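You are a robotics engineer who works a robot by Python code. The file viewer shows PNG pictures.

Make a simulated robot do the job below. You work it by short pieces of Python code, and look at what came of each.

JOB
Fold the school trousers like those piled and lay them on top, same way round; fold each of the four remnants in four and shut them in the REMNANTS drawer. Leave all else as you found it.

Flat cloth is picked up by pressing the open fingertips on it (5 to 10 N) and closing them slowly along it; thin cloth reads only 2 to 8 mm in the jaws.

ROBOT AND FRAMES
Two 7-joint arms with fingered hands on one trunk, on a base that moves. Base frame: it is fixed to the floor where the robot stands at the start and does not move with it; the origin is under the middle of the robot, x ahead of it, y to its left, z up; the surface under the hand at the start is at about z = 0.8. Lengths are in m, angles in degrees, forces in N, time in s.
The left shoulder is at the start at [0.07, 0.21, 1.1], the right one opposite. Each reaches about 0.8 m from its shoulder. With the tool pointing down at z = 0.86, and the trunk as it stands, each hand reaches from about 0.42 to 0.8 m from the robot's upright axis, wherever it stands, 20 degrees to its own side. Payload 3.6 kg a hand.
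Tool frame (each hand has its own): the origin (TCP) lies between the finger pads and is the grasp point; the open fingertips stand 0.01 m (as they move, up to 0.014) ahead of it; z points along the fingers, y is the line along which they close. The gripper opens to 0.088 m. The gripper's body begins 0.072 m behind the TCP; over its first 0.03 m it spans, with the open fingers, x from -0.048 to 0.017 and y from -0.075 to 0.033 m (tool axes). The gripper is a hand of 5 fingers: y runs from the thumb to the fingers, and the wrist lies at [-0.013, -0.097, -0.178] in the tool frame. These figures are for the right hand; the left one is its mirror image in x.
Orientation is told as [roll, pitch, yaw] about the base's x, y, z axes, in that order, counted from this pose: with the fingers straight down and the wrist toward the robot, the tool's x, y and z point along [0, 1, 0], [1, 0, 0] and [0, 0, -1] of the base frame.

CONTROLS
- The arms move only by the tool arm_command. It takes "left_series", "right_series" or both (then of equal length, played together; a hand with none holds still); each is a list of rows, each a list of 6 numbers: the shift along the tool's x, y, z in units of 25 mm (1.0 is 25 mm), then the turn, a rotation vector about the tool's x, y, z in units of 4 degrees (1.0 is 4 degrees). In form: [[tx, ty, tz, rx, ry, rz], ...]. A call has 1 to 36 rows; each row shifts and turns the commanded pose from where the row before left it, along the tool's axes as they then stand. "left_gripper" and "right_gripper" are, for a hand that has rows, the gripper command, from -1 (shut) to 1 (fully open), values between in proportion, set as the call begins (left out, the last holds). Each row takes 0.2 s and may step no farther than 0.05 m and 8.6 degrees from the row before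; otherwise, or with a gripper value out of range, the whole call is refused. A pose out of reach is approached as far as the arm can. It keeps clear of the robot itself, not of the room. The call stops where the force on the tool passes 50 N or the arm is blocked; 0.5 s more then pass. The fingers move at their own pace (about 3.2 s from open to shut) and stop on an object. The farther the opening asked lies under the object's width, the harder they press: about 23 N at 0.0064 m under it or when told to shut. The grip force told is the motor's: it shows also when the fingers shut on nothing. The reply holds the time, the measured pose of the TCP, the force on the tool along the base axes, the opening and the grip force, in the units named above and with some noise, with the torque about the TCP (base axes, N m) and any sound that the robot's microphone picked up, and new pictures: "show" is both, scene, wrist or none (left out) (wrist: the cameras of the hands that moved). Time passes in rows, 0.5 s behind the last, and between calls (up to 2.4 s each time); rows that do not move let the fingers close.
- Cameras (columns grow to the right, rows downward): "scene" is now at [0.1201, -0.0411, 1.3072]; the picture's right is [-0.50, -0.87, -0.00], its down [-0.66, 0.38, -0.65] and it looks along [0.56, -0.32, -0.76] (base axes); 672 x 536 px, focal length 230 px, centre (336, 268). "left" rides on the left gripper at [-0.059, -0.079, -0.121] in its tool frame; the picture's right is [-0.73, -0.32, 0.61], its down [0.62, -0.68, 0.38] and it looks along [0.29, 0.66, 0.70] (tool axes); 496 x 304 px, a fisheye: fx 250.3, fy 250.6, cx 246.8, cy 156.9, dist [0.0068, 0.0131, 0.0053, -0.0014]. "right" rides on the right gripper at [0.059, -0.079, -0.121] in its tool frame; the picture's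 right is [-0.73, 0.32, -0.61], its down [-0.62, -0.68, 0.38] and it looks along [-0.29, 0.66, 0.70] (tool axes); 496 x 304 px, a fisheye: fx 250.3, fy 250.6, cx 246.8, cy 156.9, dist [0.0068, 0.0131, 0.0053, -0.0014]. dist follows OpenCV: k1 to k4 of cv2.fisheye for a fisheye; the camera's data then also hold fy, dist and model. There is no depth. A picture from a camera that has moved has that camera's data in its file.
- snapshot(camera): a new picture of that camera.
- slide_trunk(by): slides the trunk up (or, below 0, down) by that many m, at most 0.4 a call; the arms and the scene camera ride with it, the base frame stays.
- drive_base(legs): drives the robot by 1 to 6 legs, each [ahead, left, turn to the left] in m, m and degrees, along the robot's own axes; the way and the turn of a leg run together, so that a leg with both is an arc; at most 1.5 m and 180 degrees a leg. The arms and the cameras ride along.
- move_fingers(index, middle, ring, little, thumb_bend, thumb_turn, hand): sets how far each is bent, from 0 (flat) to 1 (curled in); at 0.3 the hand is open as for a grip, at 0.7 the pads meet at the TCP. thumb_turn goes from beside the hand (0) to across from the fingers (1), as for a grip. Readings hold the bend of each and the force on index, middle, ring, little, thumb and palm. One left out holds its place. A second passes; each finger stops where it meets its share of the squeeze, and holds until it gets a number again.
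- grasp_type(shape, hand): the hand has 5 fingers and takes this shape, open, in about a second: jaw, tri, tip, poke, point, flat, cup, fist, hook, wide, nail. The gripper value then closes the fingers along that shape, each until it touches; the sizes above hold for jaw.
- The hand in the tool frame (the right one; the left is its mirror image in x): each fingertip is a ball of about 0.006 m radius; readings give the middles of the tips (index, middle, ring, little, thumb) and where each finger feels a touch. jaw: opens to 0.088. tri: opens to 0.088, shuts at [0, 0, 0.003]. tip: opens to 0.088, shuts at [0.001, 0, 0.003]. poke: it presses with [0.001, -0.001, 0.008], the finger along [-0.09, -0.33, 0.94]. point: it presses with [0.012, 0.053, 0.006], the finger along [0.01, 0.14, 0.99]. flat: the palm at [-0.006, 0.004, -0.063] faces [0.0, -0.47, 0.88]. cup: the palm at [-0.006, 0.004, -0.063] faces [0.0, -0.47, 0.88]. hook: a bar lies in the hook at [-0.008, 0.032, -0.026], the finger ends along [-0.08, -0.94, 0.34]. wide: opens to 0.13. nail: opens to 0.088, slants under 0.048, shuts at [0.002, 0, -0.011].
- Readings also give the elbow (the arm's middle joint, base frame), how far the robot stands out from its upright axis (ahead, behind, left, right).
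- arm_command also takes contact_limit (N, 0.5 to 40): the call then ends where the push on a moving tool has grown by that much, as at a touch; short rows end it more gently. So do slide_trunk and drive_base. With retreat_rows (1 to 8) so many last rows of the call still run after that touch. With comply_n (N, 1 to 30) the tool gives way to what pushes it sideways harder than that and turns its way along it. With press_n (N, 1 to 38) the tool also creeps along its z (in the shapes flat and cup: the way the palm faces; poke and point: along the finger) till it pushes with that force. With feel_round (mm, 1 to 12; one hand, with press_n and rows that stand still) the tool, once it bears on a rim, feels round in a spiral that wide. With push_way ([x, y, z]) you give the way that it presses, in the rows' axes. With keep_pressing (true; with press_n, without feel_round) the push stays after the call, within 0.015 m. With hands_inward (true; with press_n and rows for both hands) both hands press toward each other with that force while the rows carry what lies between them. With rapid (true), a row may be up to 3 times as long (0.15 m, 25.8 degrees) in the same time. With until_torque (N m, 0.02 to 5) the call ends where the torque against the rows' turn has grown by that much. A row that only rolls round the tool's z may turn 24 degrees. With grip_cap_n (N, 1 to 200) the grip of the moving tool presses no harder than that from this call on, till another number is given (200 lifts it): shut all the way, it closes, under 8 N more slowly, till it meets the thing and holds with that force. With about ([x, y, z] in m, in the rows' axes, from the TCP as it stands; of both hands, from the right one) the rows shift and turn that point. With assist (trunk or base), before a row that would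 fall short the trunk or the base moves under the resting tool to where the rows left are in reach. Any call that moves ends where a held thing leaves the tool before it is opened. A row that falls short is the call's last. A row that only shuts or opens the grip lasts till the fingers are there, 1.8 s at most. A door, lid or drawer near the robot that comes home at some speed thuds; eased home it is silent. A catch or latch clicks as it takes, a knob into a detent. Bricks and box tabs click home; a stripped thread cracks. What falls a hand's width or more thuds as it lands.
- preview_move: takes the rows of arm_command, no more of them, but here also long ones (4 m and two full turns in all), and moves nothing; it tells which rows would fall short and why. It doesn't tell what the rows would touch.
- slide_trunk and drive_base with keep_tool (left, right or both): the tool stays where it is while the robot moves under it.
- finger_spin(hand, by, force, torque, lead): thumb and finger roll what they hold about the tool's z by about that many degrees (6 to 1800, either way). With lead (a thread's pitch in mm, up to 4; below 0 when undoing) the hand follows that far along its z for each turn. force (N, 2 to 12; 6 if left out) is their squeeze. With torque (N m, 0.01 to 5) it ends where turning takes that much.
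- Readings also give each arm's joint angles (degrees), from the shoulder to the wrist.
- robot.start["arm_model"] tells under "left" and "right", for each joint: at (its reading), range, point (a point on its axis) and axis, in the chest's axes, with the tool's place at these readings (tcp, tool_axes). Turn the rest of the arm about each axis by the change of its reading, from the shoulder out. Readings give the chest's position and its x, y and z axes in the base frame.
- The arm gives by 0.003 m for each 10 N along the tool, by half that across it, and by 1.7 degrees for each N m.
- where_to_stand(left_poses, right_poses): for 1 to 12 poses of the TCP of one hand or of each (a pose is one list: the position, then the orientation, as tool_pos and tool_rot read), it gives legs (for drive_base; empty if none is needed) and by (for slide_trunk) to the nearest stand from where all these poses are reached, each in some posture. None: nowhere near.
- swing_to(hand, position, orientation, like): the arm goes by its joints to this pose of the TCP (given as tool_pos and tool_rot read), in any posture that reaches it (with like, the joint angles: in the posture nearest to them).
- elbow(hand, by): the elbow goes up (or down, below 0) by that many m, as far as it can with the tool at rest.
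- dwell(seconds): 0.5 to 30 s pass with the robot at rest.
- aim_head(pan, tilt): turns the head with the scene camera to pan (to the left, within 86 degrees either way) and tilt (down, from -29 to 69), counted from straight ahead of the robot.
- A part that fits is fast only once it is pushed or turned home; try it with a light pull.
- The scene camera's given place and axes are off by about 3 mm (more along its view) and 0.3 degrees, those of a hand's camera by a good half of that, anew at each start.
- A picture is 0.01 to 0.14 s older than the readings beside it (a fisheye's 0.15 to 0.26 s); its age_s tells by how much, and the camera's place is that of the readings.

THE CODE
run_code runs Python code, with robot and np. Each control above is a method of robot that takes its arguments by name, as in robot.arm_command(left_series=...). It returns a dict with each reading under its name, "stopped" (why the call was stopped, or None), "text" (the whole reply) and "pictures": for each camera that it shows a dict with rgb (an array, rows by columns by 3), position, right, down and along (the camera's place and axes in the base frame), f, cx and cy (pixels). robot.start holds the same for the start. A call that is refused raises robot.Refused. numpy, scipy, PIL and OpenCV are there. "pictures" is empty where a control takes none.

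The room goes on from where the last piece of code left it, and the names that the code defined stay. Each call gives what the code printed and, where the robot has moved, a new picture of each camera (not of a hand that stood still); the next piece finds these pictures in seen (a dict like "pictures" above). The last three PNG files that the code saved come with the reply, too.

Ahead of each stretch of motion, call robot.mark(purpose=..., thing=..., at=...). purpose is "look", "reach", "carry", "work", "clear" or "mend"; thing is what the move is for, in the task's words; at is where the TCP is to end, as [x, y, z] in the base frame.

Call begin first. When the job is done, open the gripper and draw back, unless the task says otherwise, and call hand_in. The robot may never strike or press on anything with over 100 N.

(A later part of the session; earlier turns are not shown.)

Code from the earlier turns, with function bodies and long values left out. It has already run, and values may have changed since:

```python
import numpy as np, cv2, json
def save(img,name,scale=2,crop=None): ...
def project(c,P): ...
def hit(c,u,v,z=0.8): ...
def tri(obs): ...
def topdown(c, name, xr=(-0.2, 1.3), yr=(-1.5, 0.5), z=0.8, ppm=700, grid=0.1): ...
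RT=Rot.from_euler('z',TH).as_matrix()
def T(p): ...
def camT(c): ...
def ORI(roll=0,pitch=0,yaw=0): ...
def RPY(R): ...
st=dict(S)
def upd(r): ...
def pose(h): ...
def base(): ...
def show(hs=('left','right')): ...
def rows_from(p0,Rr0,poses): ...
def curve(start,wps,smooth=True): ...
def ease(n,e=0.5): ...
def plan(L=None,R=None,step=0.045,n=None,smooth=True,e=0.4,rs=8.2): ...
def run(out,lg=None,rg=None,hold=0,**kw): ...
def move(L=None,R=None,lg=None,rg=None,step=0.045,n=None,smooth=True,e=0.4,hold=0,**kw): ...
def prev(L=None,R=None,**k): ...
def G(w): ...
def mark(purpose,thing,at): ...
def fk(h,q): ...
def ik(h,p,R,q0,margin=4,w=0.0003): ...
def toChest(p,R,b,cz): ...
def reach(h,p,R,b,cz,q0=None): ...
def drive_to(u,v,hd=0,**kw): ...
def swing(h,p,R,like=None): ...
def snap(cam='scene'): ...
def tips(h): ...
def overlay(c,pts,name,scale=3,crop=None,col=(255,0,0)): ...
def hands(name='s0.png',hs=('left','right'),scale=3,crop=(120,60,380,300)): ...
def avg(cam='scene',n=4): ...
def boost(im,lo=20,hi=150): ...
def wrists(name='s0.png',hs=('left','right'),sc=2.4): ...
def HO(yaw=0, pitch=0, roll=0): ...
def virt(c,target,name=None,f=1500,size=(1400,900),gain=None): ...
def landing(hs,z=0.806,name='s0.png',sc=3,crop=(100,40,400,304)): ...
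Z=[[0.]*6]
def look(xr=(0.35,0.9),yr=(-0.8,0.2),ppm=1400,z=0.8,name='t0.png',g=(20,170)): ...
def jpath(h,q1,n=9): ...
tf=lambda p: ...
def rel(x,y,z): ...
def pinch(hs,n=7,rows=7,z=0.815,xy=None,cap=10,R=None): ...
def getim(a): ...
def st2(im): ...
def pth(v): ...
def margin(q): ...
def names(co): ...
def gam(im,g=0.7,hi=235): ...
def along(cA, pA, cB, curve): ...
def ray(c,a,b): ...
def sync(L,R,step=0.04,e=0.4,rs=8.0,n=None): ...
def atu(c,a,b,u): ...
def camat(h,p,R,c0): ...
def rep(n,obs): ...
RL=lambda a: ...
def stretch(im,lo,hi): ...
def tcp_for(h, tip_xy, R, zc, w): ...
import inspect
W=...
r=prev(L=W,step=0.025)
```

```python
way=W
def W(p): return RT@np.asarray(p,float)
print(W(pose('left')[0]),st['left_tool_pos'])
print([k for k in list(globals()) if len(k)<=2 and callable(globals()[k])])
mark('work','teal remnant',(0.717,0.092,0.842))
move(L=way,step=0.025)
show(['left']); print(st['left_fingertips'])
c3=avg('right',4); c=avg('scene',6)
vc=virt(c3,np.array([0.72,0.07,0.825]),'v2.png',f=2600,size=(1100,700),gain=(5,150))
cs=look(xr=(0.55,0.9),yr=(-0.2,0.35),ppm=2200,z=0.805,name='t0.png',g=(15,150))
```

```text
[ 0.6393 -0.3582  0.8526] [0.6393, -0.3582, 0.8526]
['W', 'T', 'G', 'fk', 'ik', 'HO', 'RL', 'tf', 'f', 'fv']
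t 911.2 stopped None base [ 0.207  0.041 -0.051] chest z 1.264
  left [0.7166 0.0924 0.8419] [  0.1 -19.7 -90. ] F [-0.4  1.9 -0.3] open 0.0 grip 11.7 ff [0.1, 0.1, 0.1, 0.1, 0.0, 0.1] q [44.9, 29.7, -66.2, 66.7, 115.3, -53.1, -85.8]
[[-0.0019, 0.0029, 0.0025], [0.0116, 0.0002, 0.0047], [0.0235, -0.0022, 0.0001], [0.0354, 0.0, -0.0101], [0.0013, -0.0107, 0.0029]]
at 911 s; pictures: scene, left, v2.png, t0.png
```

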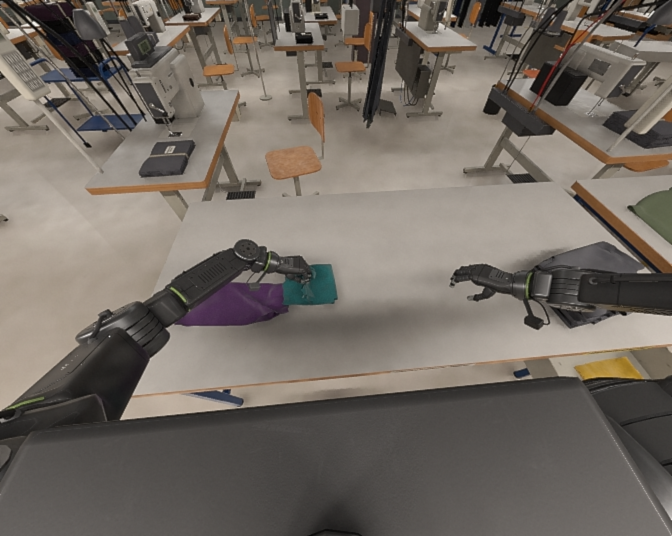

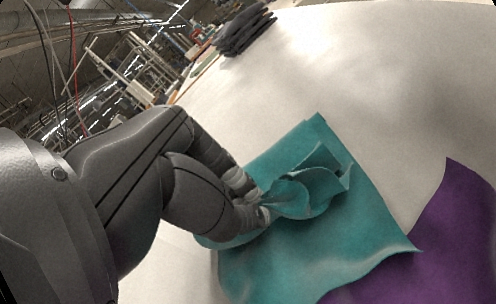

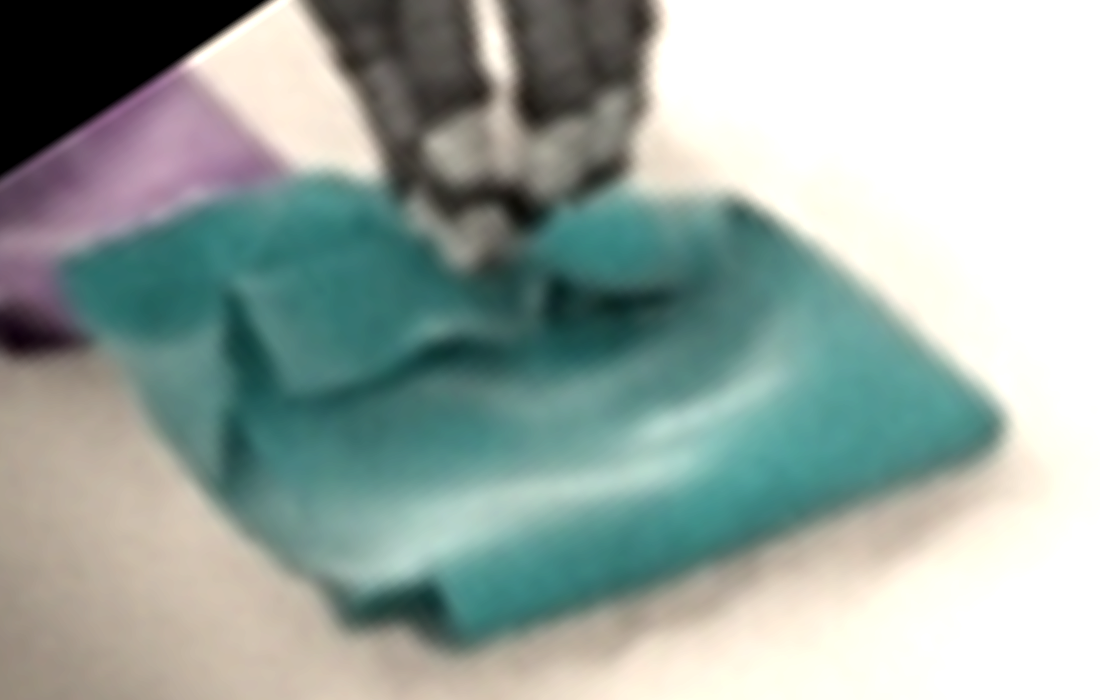

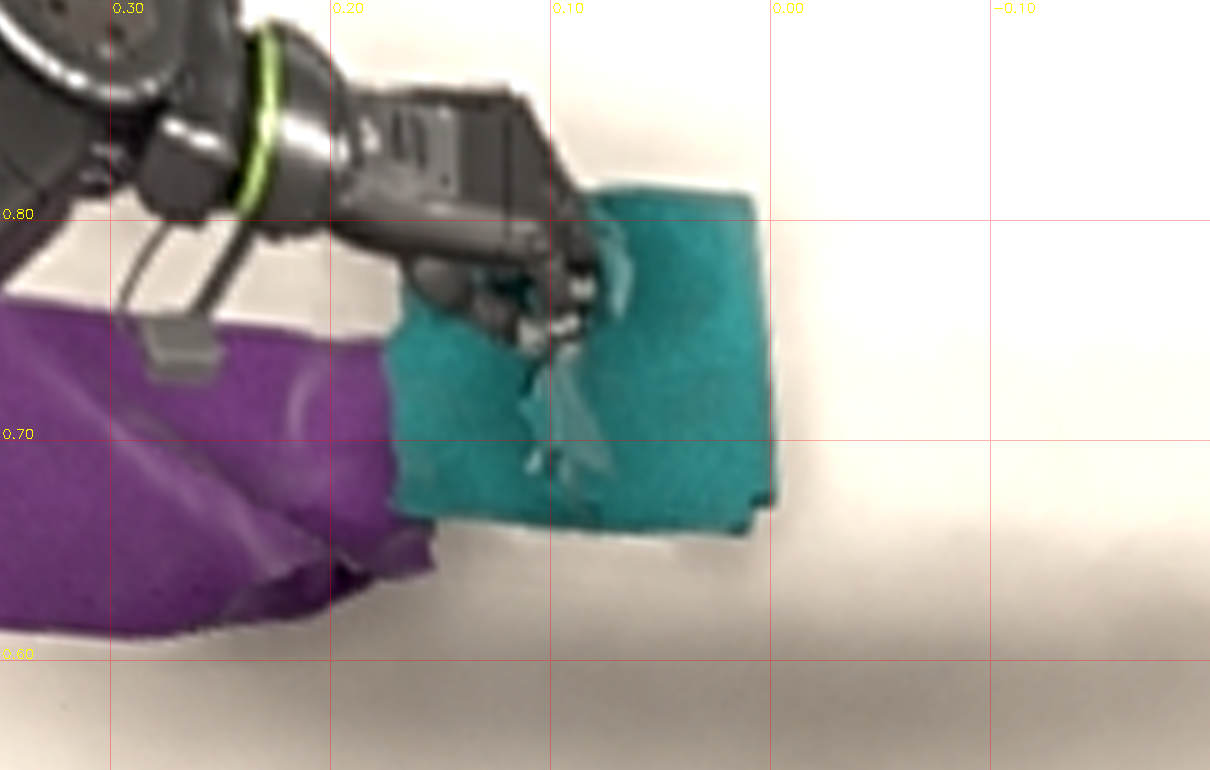

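```python
w1=[((0.716,0.097,0.829),HO(-90,-12,0))]
w2=[((0.716,0.112,0.827),HO(-90,0,0)),((0.714,0.14,0.829),HO(-90,10,0)),((0.712,0.175,0.836),HO(-90,14,0)),((0.712,0.20,0.86),HO(-90,14,0))]
r=prev(L=w1+w2,step=0.012)
if 'every row' in r['text']:
    move(L=w1,step=0.012)
    mark('clear','teal remnant',(0.712,0.20,0.86))
    move(L=w2,lg=G(0.042),step=0.012)
    show(['left']); print(st['left_fingertips'])
    c3=avg('right',4); c=avg('scene',6)
    vc=virt(c3,np.array([0.72,0.09,0.825]),'v2.png',f=2600,size=(1100,700),gain=(5,150))
    cs=look(xr=(0.55,0.9),yr=(-0.1,0.45),ppm=2200,z=0.805,name='t0.png',g=(15,150))
    wrists(hs=('left',))
```

```text
24 rows: every row is in reach
left fingertips at the last pose, as now bent (base frame): [[0.734, -0.068, 0.855], [0.747, -0.07, 0.855], [0.759, -0.073, 0.859], [0.769, -0.082, 0.869], [0.742, -0.056, 0.859]]
t 917.0 stopped None base [ 0.207  0.041 -0.051] chest z 1.2635
  left [0.7122 0.2004 0.8599] [ -0.3  14.  -90.1] F [-0.5 -0.1  1.1] open 0.0416 grip 0.0 ff [0.1, 0.0, 0.0, 0.0, 0.0, 0.0] q [61.5, 40.0, -84.4, 81.7, 89.3, -59.6, -54.1]
[[-0.0045, 0.0273, 0.0033], [0.0096, 0.0268, 0.0038], [0.023, 0.028, -0.0001], [0.0361, 0.0284, -0.0102], [0.0, -0.0288, 0.0034]]
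at 917 s; pictures: scene, left, v2.png, t0.png, s0.png
```

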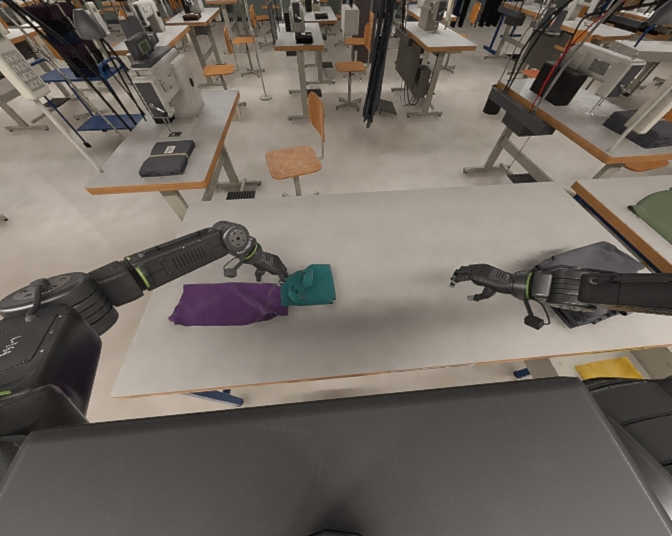

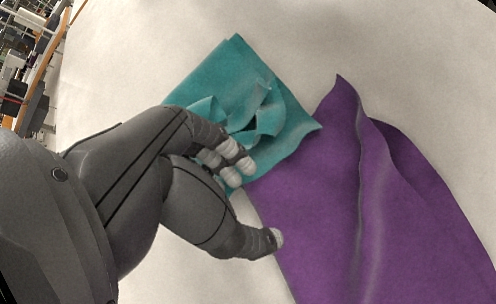

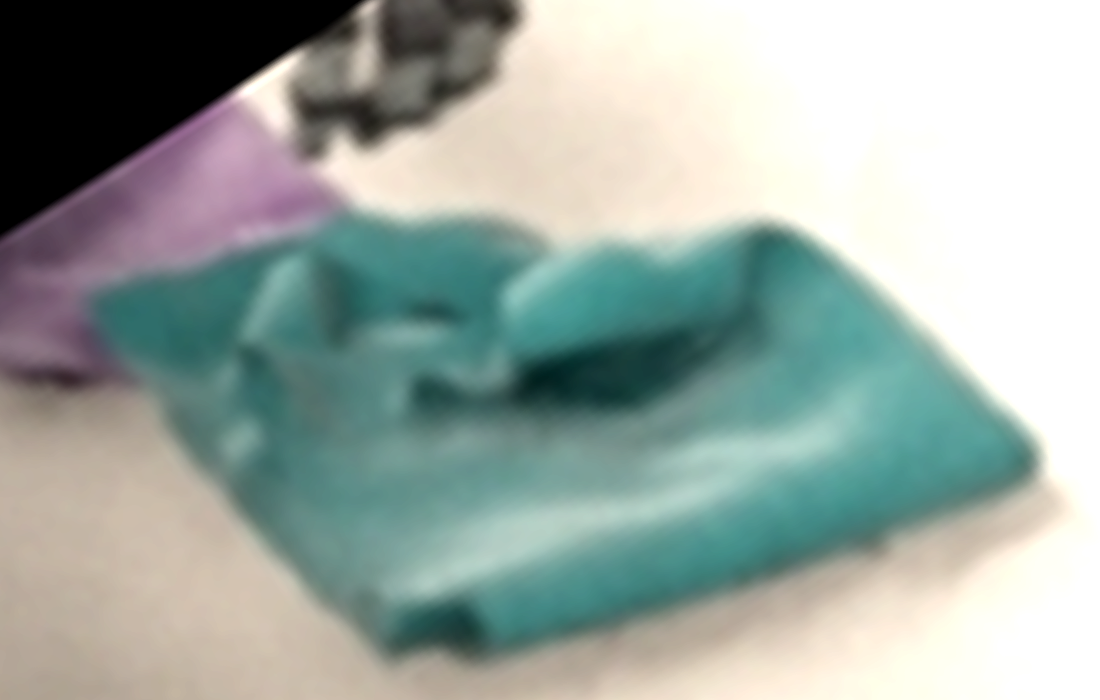

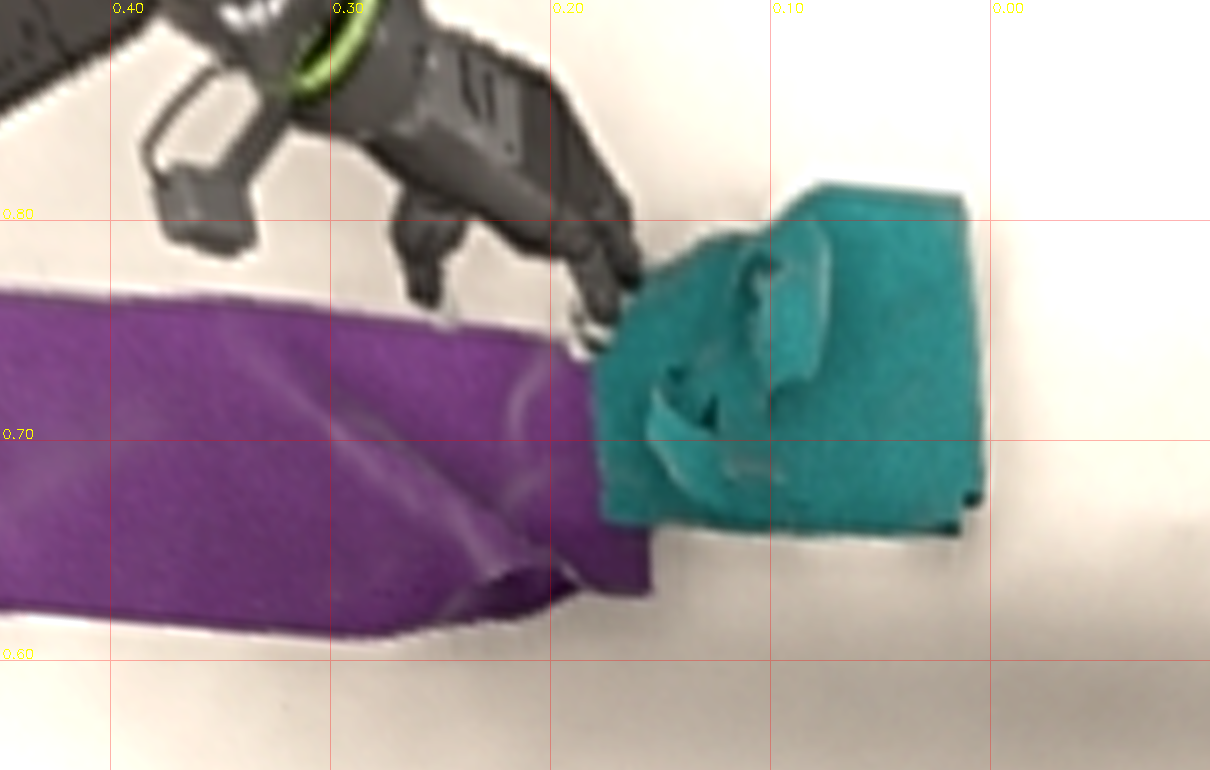

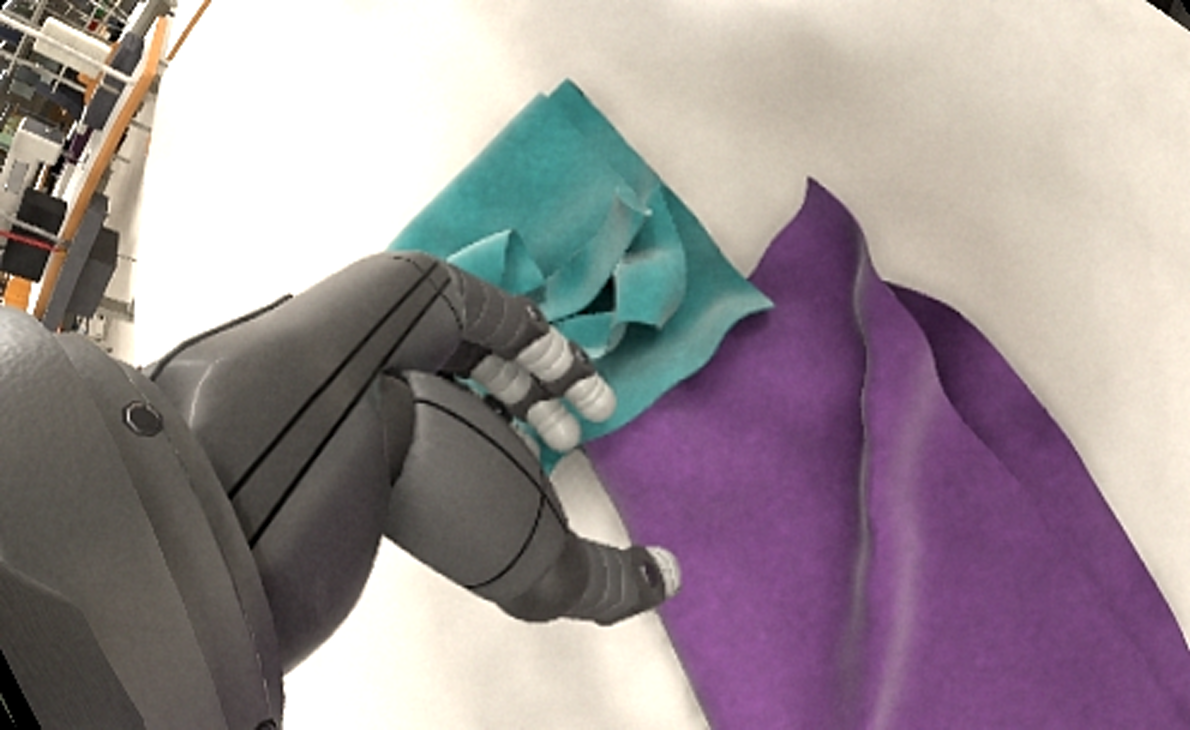

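```python
mark('mend','teal remnant',(0.755,0.085,0.862))
w=[((0.735,0.14,0.872),HO(-90,10,0)),((0.752,0.082,0.862),HO(-90,8,0))]
r=prev(L=w,step=0.03)
if 'every row' in r['text']:
    move(L=w,lg=G(0.072),step=0.03)
    show(['left']); print(tips('left'))
    c3=avg('right',4); c2=avg('left',5); c=avg('scene',6)
    vc=virt(c3,np.array([0.73,0.10,0.825]),'v2.png',f=3000,size=(1100,700),gain=(5,150))
    vb=virt(c2,np.array([0.73,0.10,0.825]),'v1.png',f=800,size=(1100,900),gain=(5,190))
    landing(['left'],z=0.812)
```

```text
5 rows: every row is in reach
left fingertips at the last pose, as now bent (base frame): [[0.718, -0.214, 0.855], [0.731, -0.219, 0.855], [0.743, -0.226, 0.858], [0.755, -0.233, 0.868], [0.742, -0.165, 0.863]]
t 918.5 stopped None base [ 0.207  0.041 -0.051] chest z 1.2628
  left [0.7515 0.0815 0.8625] [  0.1   8.1 -90.4] F [-0.4  0.6  1.1] open 0.0731 grip 0.2 ff [0.1, 0.0, 0.1, 0.1, 0.1, 0.0] q [62.7, 21.2, -82.7, 65.3, 91.6, -57.9, -54.8]
[[0.74715903 0.0408665  0.85226124]
 [0.75975658 0.04060274 0.85286293]
 [0.77374914 0.04026076 0.85608337]
 [0.78741034 0.03796083 0.87023618]
 [0.7515693  0.12466768 0.86581453]]
at 919 s; pictures: scene, left, v2.png, v1.png, s0.png
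```

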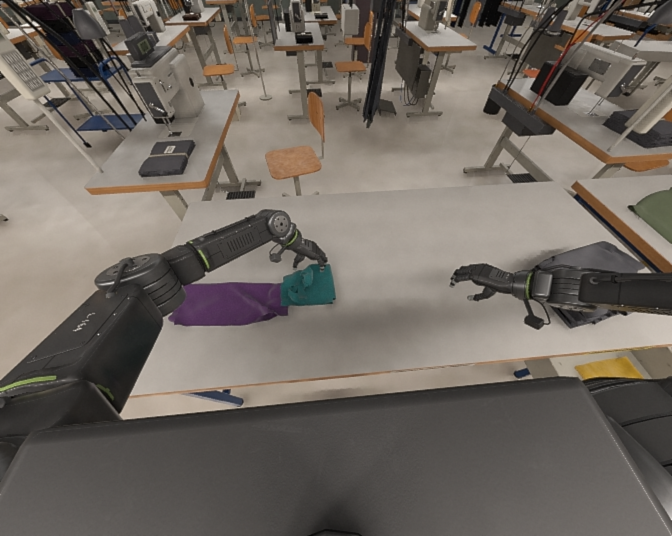

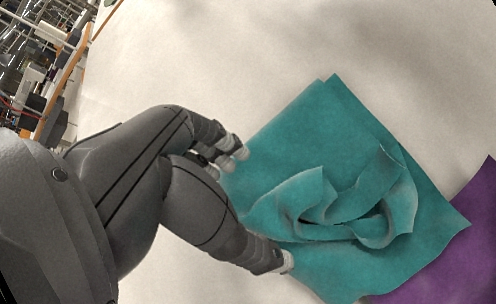

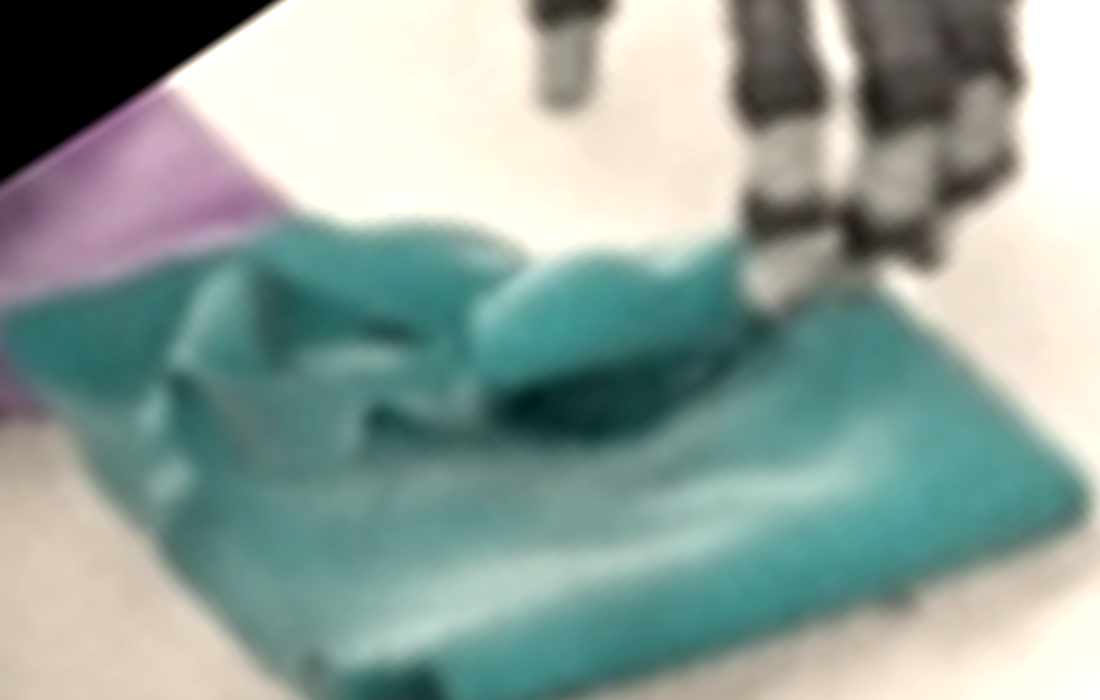

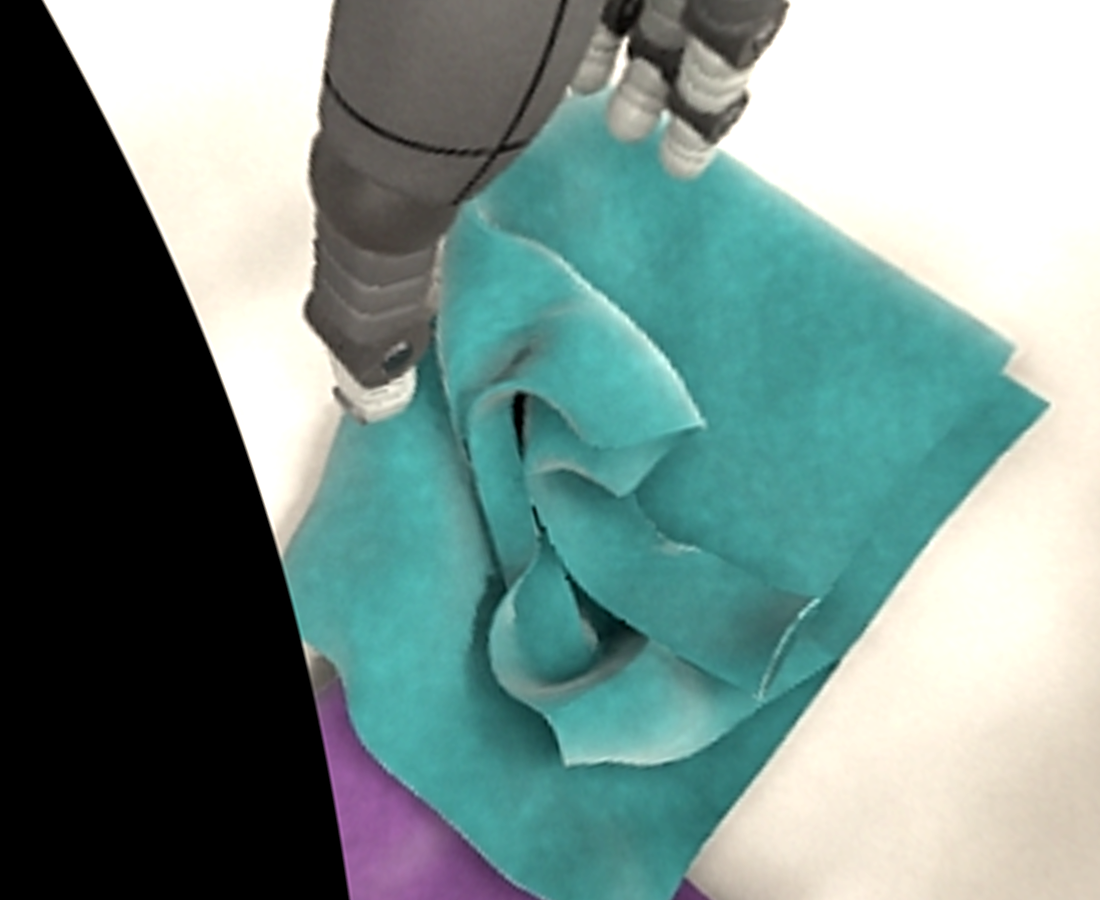

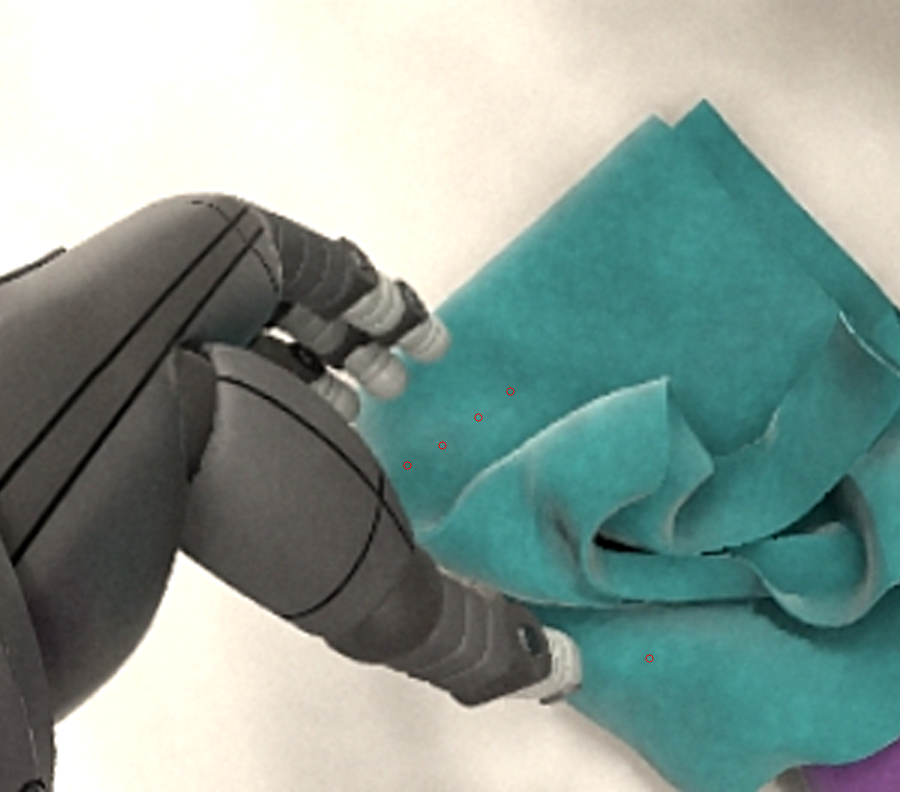

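```python
print('tip',tri([(vb,703,425),(vc,490,390)]))
print('base',tri([(vb,480,210),(vc,745,320)]))
print('fold near corner',tri([(vb,1015,350),(vc,400,680)]))
print('inner corner',tri([(vb,565,765),(vc,215,275)]))
print('outer corner',tri([(vb,818,598),(vc,235,450)]),tri([(vb,760,698),(vc,175,370)]))
for p in [(440,330),(470,460),(505,590),(620,495),(690,548)]: print(p,np.round(hit(vb,*p,0.815),3))
cs=look(xr=(0.6,0.86),yr=(-0.05,0.3),ppm=3200,z=0.82,name='t0.png',g=(15,130))
cc=dict(c2); cc['rgb']=boost(c2['rgb'],5,200)
topdown(cc,'t1.png',xr=(0.6,0.86),yr=(-0.05,0.3),ppm=3200,z=0.82)
```

```text
tip (array([0.70601112, 0.07612121, 0.83101775]), [array([3.2, 6.5]), array([ 8.5, -2.3])])
base (array([0.76656761, 0.07540088, 0.83829044]), [array([19.2, 40.7]), array([ 42.8, -29.8])])
fold near corner (array([0.65837389, 0.00819683, 0.81844333]), [array([13.3, 21.5]), array([38.3, -7.2])])
inner corner (array([0.68416392, 0.14748285, 0.83296511]), [array([2.6, 5.9]), array([5.9, 0.1])])
outer corner (array([0.66344935, 0.08835135, 0.82366243]), [array([ 7. , 11.9]), array([15.9, -0.5])]) (array([0.66236498, 0.11353893, 0.82975391]), [array([ 5.5, 10. ]), array([11.5,  0.5])])
(440, 330) [0.773 0.092 0.815]
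(470, 460) [0.745 0.112 0.815]
(505, 590) [0.718 0.129 0.815]
(620, 495) [0.713 0.095 0.815]
(690, 548) [0.693 0.094 0.815]
at 919 s; pictures: t0.png, t1.png
```

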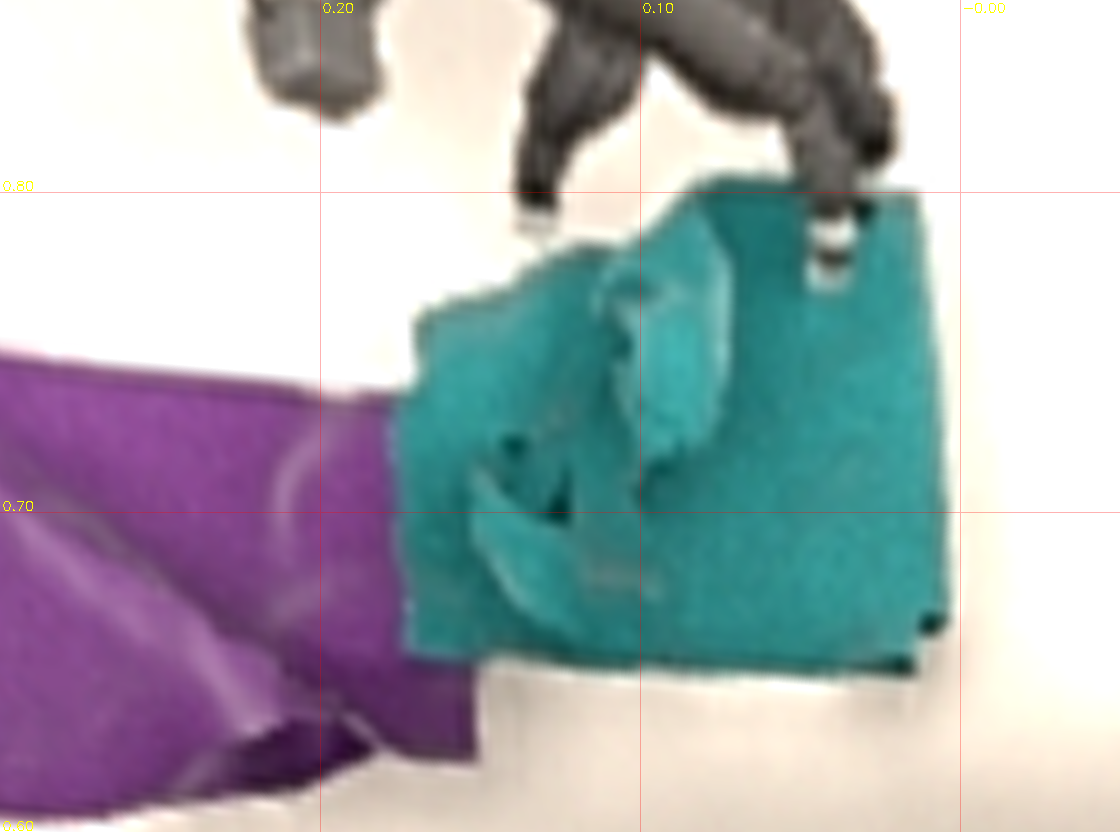

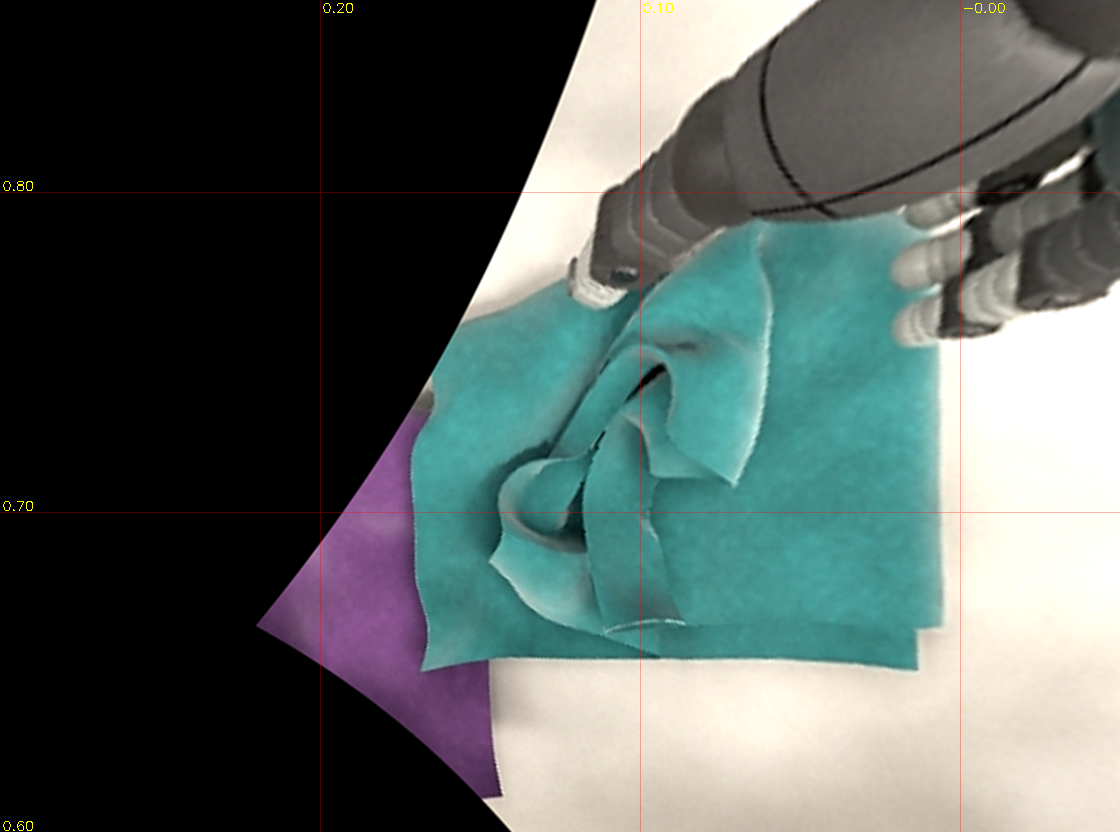

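```python
Rk=HO(-92,14,0)
t=np.array(st['left_fingertips'])[1]
def tcpm(u,v,z,R=Rk,t=t): return np.array([u,v,z])-R@t
w=[(tcpm(0.728,0.046,0.835),Rk),(tcpm(0.724,0.052,0.8185),Rk),(tcpm(0.731,0.085,0.817),Rk),(tcpm(0.745,0.125,0.819),Rk),(tcpm(0.755,0.165,0.826),Rk),(tcpm(0.755,0.185,0.86),Rk)]
r=prev(L=w,step=0.014)
if 'every row' in r['text']:
    mark('mend','teal remnant',w[-1][0])
    move(L=w,step=0.014)
    show(['left']); print(tips('left'))
    c3=avg('right',4); c2=avg('left',5)
    vc=virt(c3,np.array([0.73,0.10,0.825]),'v2.png',f=3000,size=(1100,700),gain=(5,150))
    vb=virt(c2,np.array([0.73,0.10,0.825]),'v1.png',f=1000,size=(1100,900),gain=(5,190))
    cs=look(xr=(0.6,0.86),yr=(-0.05,0.3),ppm=3200,z=0.815,name='t0.png',g=(15,130))
```

```text
21 rows: every row is in reach
left fingertips at the last pose, as now bent (base frame): [[0.759, -0.091, 0.859], [0.772, -0.096, 0.859], [0.784, -0.102, 0.863], [0.795, -0.11, 0.876], [0.795, -0.017, 0.88]]
t 923.2 stopped None base [ 0.207  0.041 -0.051] chest z 1.2643
  left [0.7474 0.2251 0.8729] [  0.2  13.9 -91.8] F [-0.6 -0.1  0.8] open 0.0731 grip 0.1 ff [0.0, 0.0, 0.0, 0.0, 0.0, 0.0] q [63.8, 37.8, -82.8, 71.8, 94.3, -63.4, -64.6]
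[[0.74215451 0.18578394 0.85859747]
 [0.75473877 0.1851474  0.85919857]
 [0.76870307 0.18413398 0.86240033]
 [0.78223546 0.18007778 0.87627986]
 [0.7485531  0.26765287 0.88055918]]
at 923 s; pictures: scene, left, v2.png, v1.png, t0.png
```

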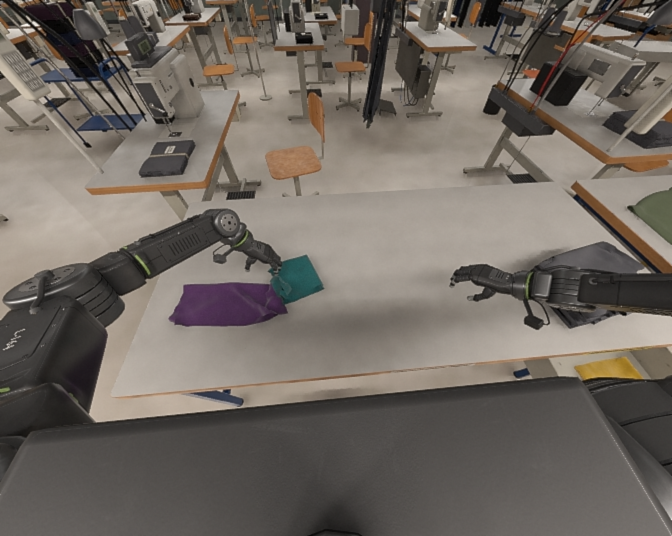

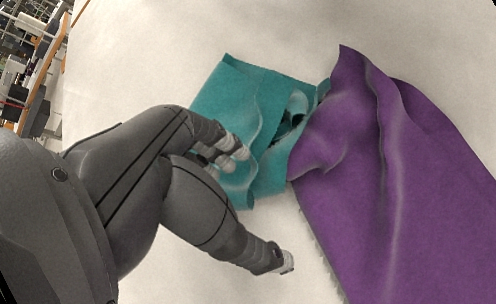

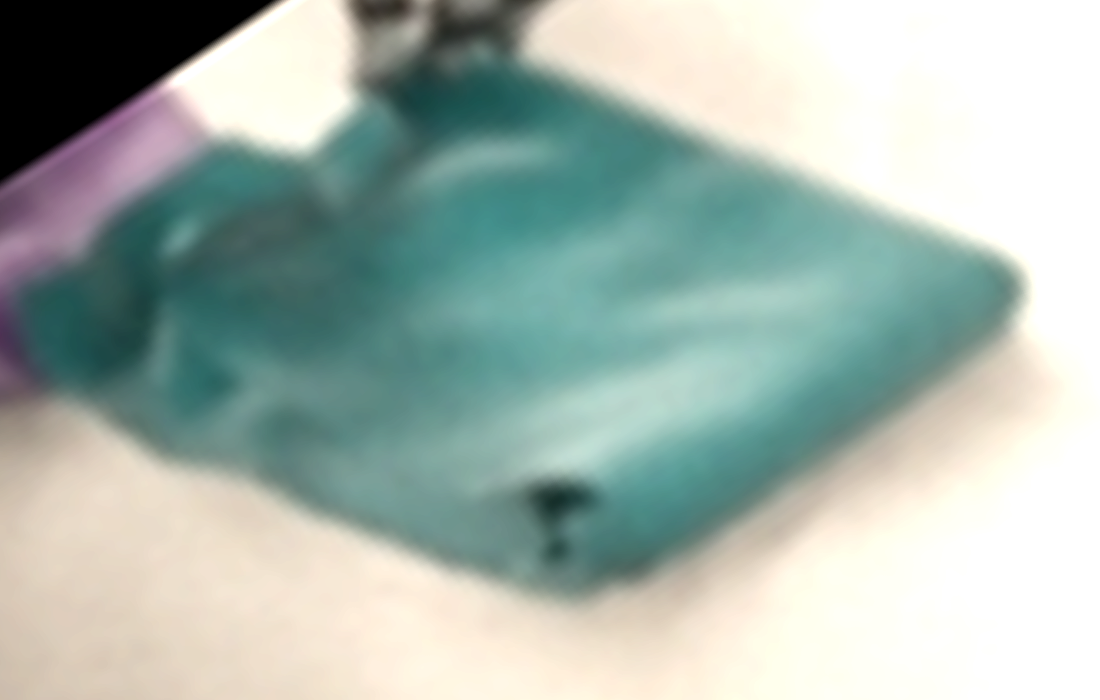

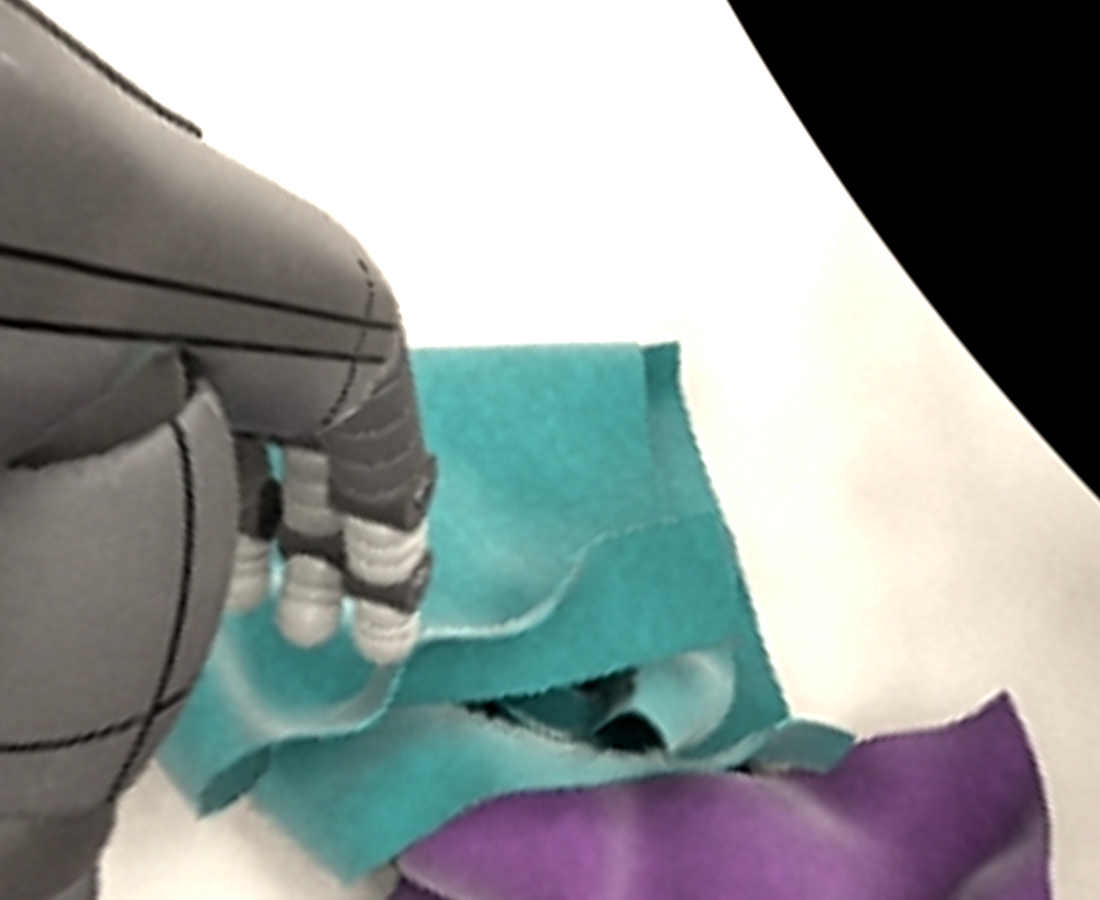

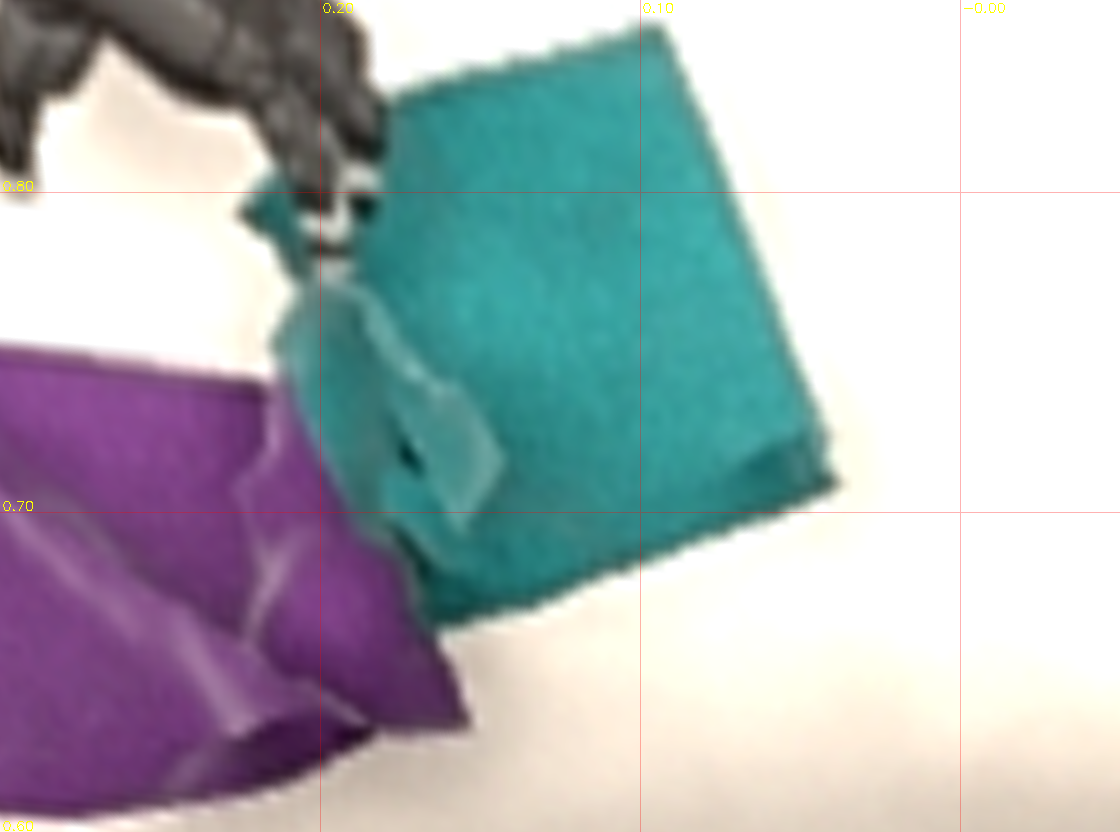

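```python
print('fold corners',tri([(vb,645,345),(vc,555,490)]),tri([(vb,678,343),(vc,560,600)]))
print(np.round(hit(vc,1020,290,0.812),3))
for yaw in (80,90,100):
    print(yaw,reach('right',(0.765,0.082,0.815),HO(yaw,-3,0),base(),1.26,q0=st['right_joint angles']),reach('right',(0.725,0.017,0.815),HO(yaw-20,-3,0),base(),1.26,q0=st['right_joint angles']))
w=[((0.68,-0.10,0.91),HO(70,-10,0)),((0.76,0.07,0.86),HO(88,-3,0)),((0.764,0.081,0.83),HO(90,-3,0))]
r=prev(R=w+[((0.764,0.081,0.815),HO(90,-3,0)),((0.725,0.017,0.815),HO(72,-3,0))],step=0.04)
```

```text
fold corners (array([0.70909827, 0.05311805, 0.8220242 ]), [array([12.6, 10. ]), array([ 23.7, -12.6])]) (array([0.70063531, 0.03603937, 0.81046466]), [array([12.6,  9.5]), array([ 25.8, -12.8])])
[0.848 0.109 0.812]
80 (array([-62., 143.,  30., 115.,  69.,   3.,  14.]), np.float64(0.2445), array([ 0.3 , -0.38,  1.36])) (array([-62., 143.,  24., 118., -32.,  -9., 128.]), np.float64(0.1903), array([ 0.3 , -0.38,  1.36]))
90 (array([-62., 143.,  30., 115.,  34.,   5.,  41.]), np.float64(0.2479), array([ 0.3 , -0.38,  1.36])) (array([-62., 143.,  24., 117., -59.,  -6., 147.]), np.float64(0.1918), array([ 0.3 , -0.38,  1.36]))
100 (array([-62., 143.,  30., 114.,  13.,   8.,  54.]), np.float64(0.2523), array([ 0.3 , -0.38,  1.36])) (array([-62., 143.,  25., 116.,  74.,   5.,   6.]), np.float64(0.1944), array([ 0.3 , -0.38,  1.36]))
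21 rows: every row is in reach
right fingertips at the last pose, as now bent (base frame): [[0.694, -0.217, 0.814], [0.705, -0.226, 0.814], [0.717, -0.234, 0.817], [0.727, -0.242, 0.828], [0.666, -0.261, 0.811]]
at 923 s; pictures: scene
```

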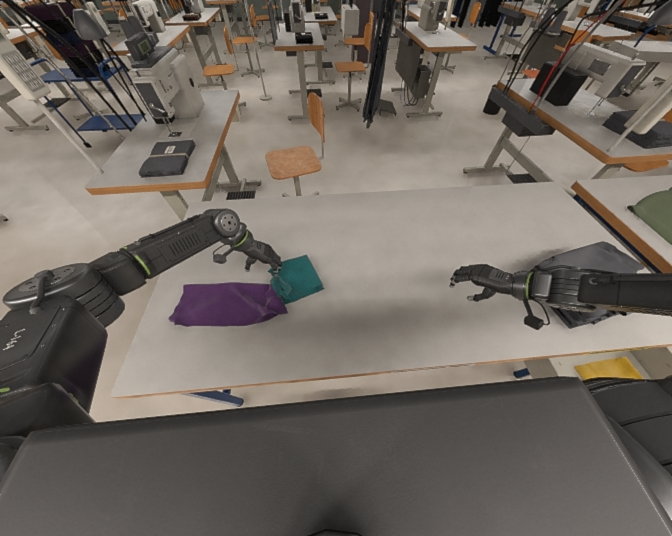

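```python
mark('mend','teal remnant',(0.764,0.09,0.815))
w=[((0.68,-0.10,0.91),HO(70,-10,0)),((0.76,0.08,0.86),HO(88,-3,0)),((0.764,0.09,0.822),HO(90,-2,0))]
move(R=w,rg=G(0.014),step=0.04)
upd(robot.arm_command(right_series=Z*5,press_n=5))
show(['right'])
p,_=pose('right')
mark('mend','teal remnant',(0.728,0.024,p[2]))
move(R=[((0.728,0.024,p[2]),HO(72,-2,0))],step=0.012,press_n=4)
show()
cs=look(xr=(0.58,0.86),yr=(-0.05,0.35),ppm=3000,z=0.815,name='t0.png',g=(15,130))
c2=avg('left',5)
vb=virt(c2,np.array([0.72,0.12,0.82]),'v1.png',f=1000,size=(1100,900),gain=(5,190))
```

```text
t 929.7 stopped None base [ 0.207  0.041 -0.051] chest z 1.2639
  right [0.7623 0.0929 0.8145] [ 0.1 -1.9 90.5] F [-0.6  1.3  2.6] open 0.0135 grip 0.0 ff [0.1, 0.0, 0.0, 0.1, 0.0, 0.0] q [54.0, 0.0, -66.7, 35.7, -89.9, 56.0, 105.9]
t 932.1 stopped None base [ 0.207  0.041 -0.051] chest z 1.2639
  left [0.7473 0.2264 0.8727] [  0.2  13.9 -91.8] F [-0.8  0.   0.9] open 0.0731 grip 0.0 ff [0.0, 0.0, 0.0, 0.0, 0.0, 0.0] q [63.8, 37.9, -82.8, 72.0, 94.3, -63.5, -64.5]
  right [0.7277 0.0246 0.812 ] [-0.4 -2.3 71.6] F [0.6 3.1 5.4] open 0.0079 grip 0.3 ff [0.0, 0.0, 0.0, 0.0, 0.0, 0.0] q [45.7, 23.4, -70.9, 73.1, -106.1, 43.1, 143.6]
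at 932 s; pictures: scene, right, t0.png, v1.png
```

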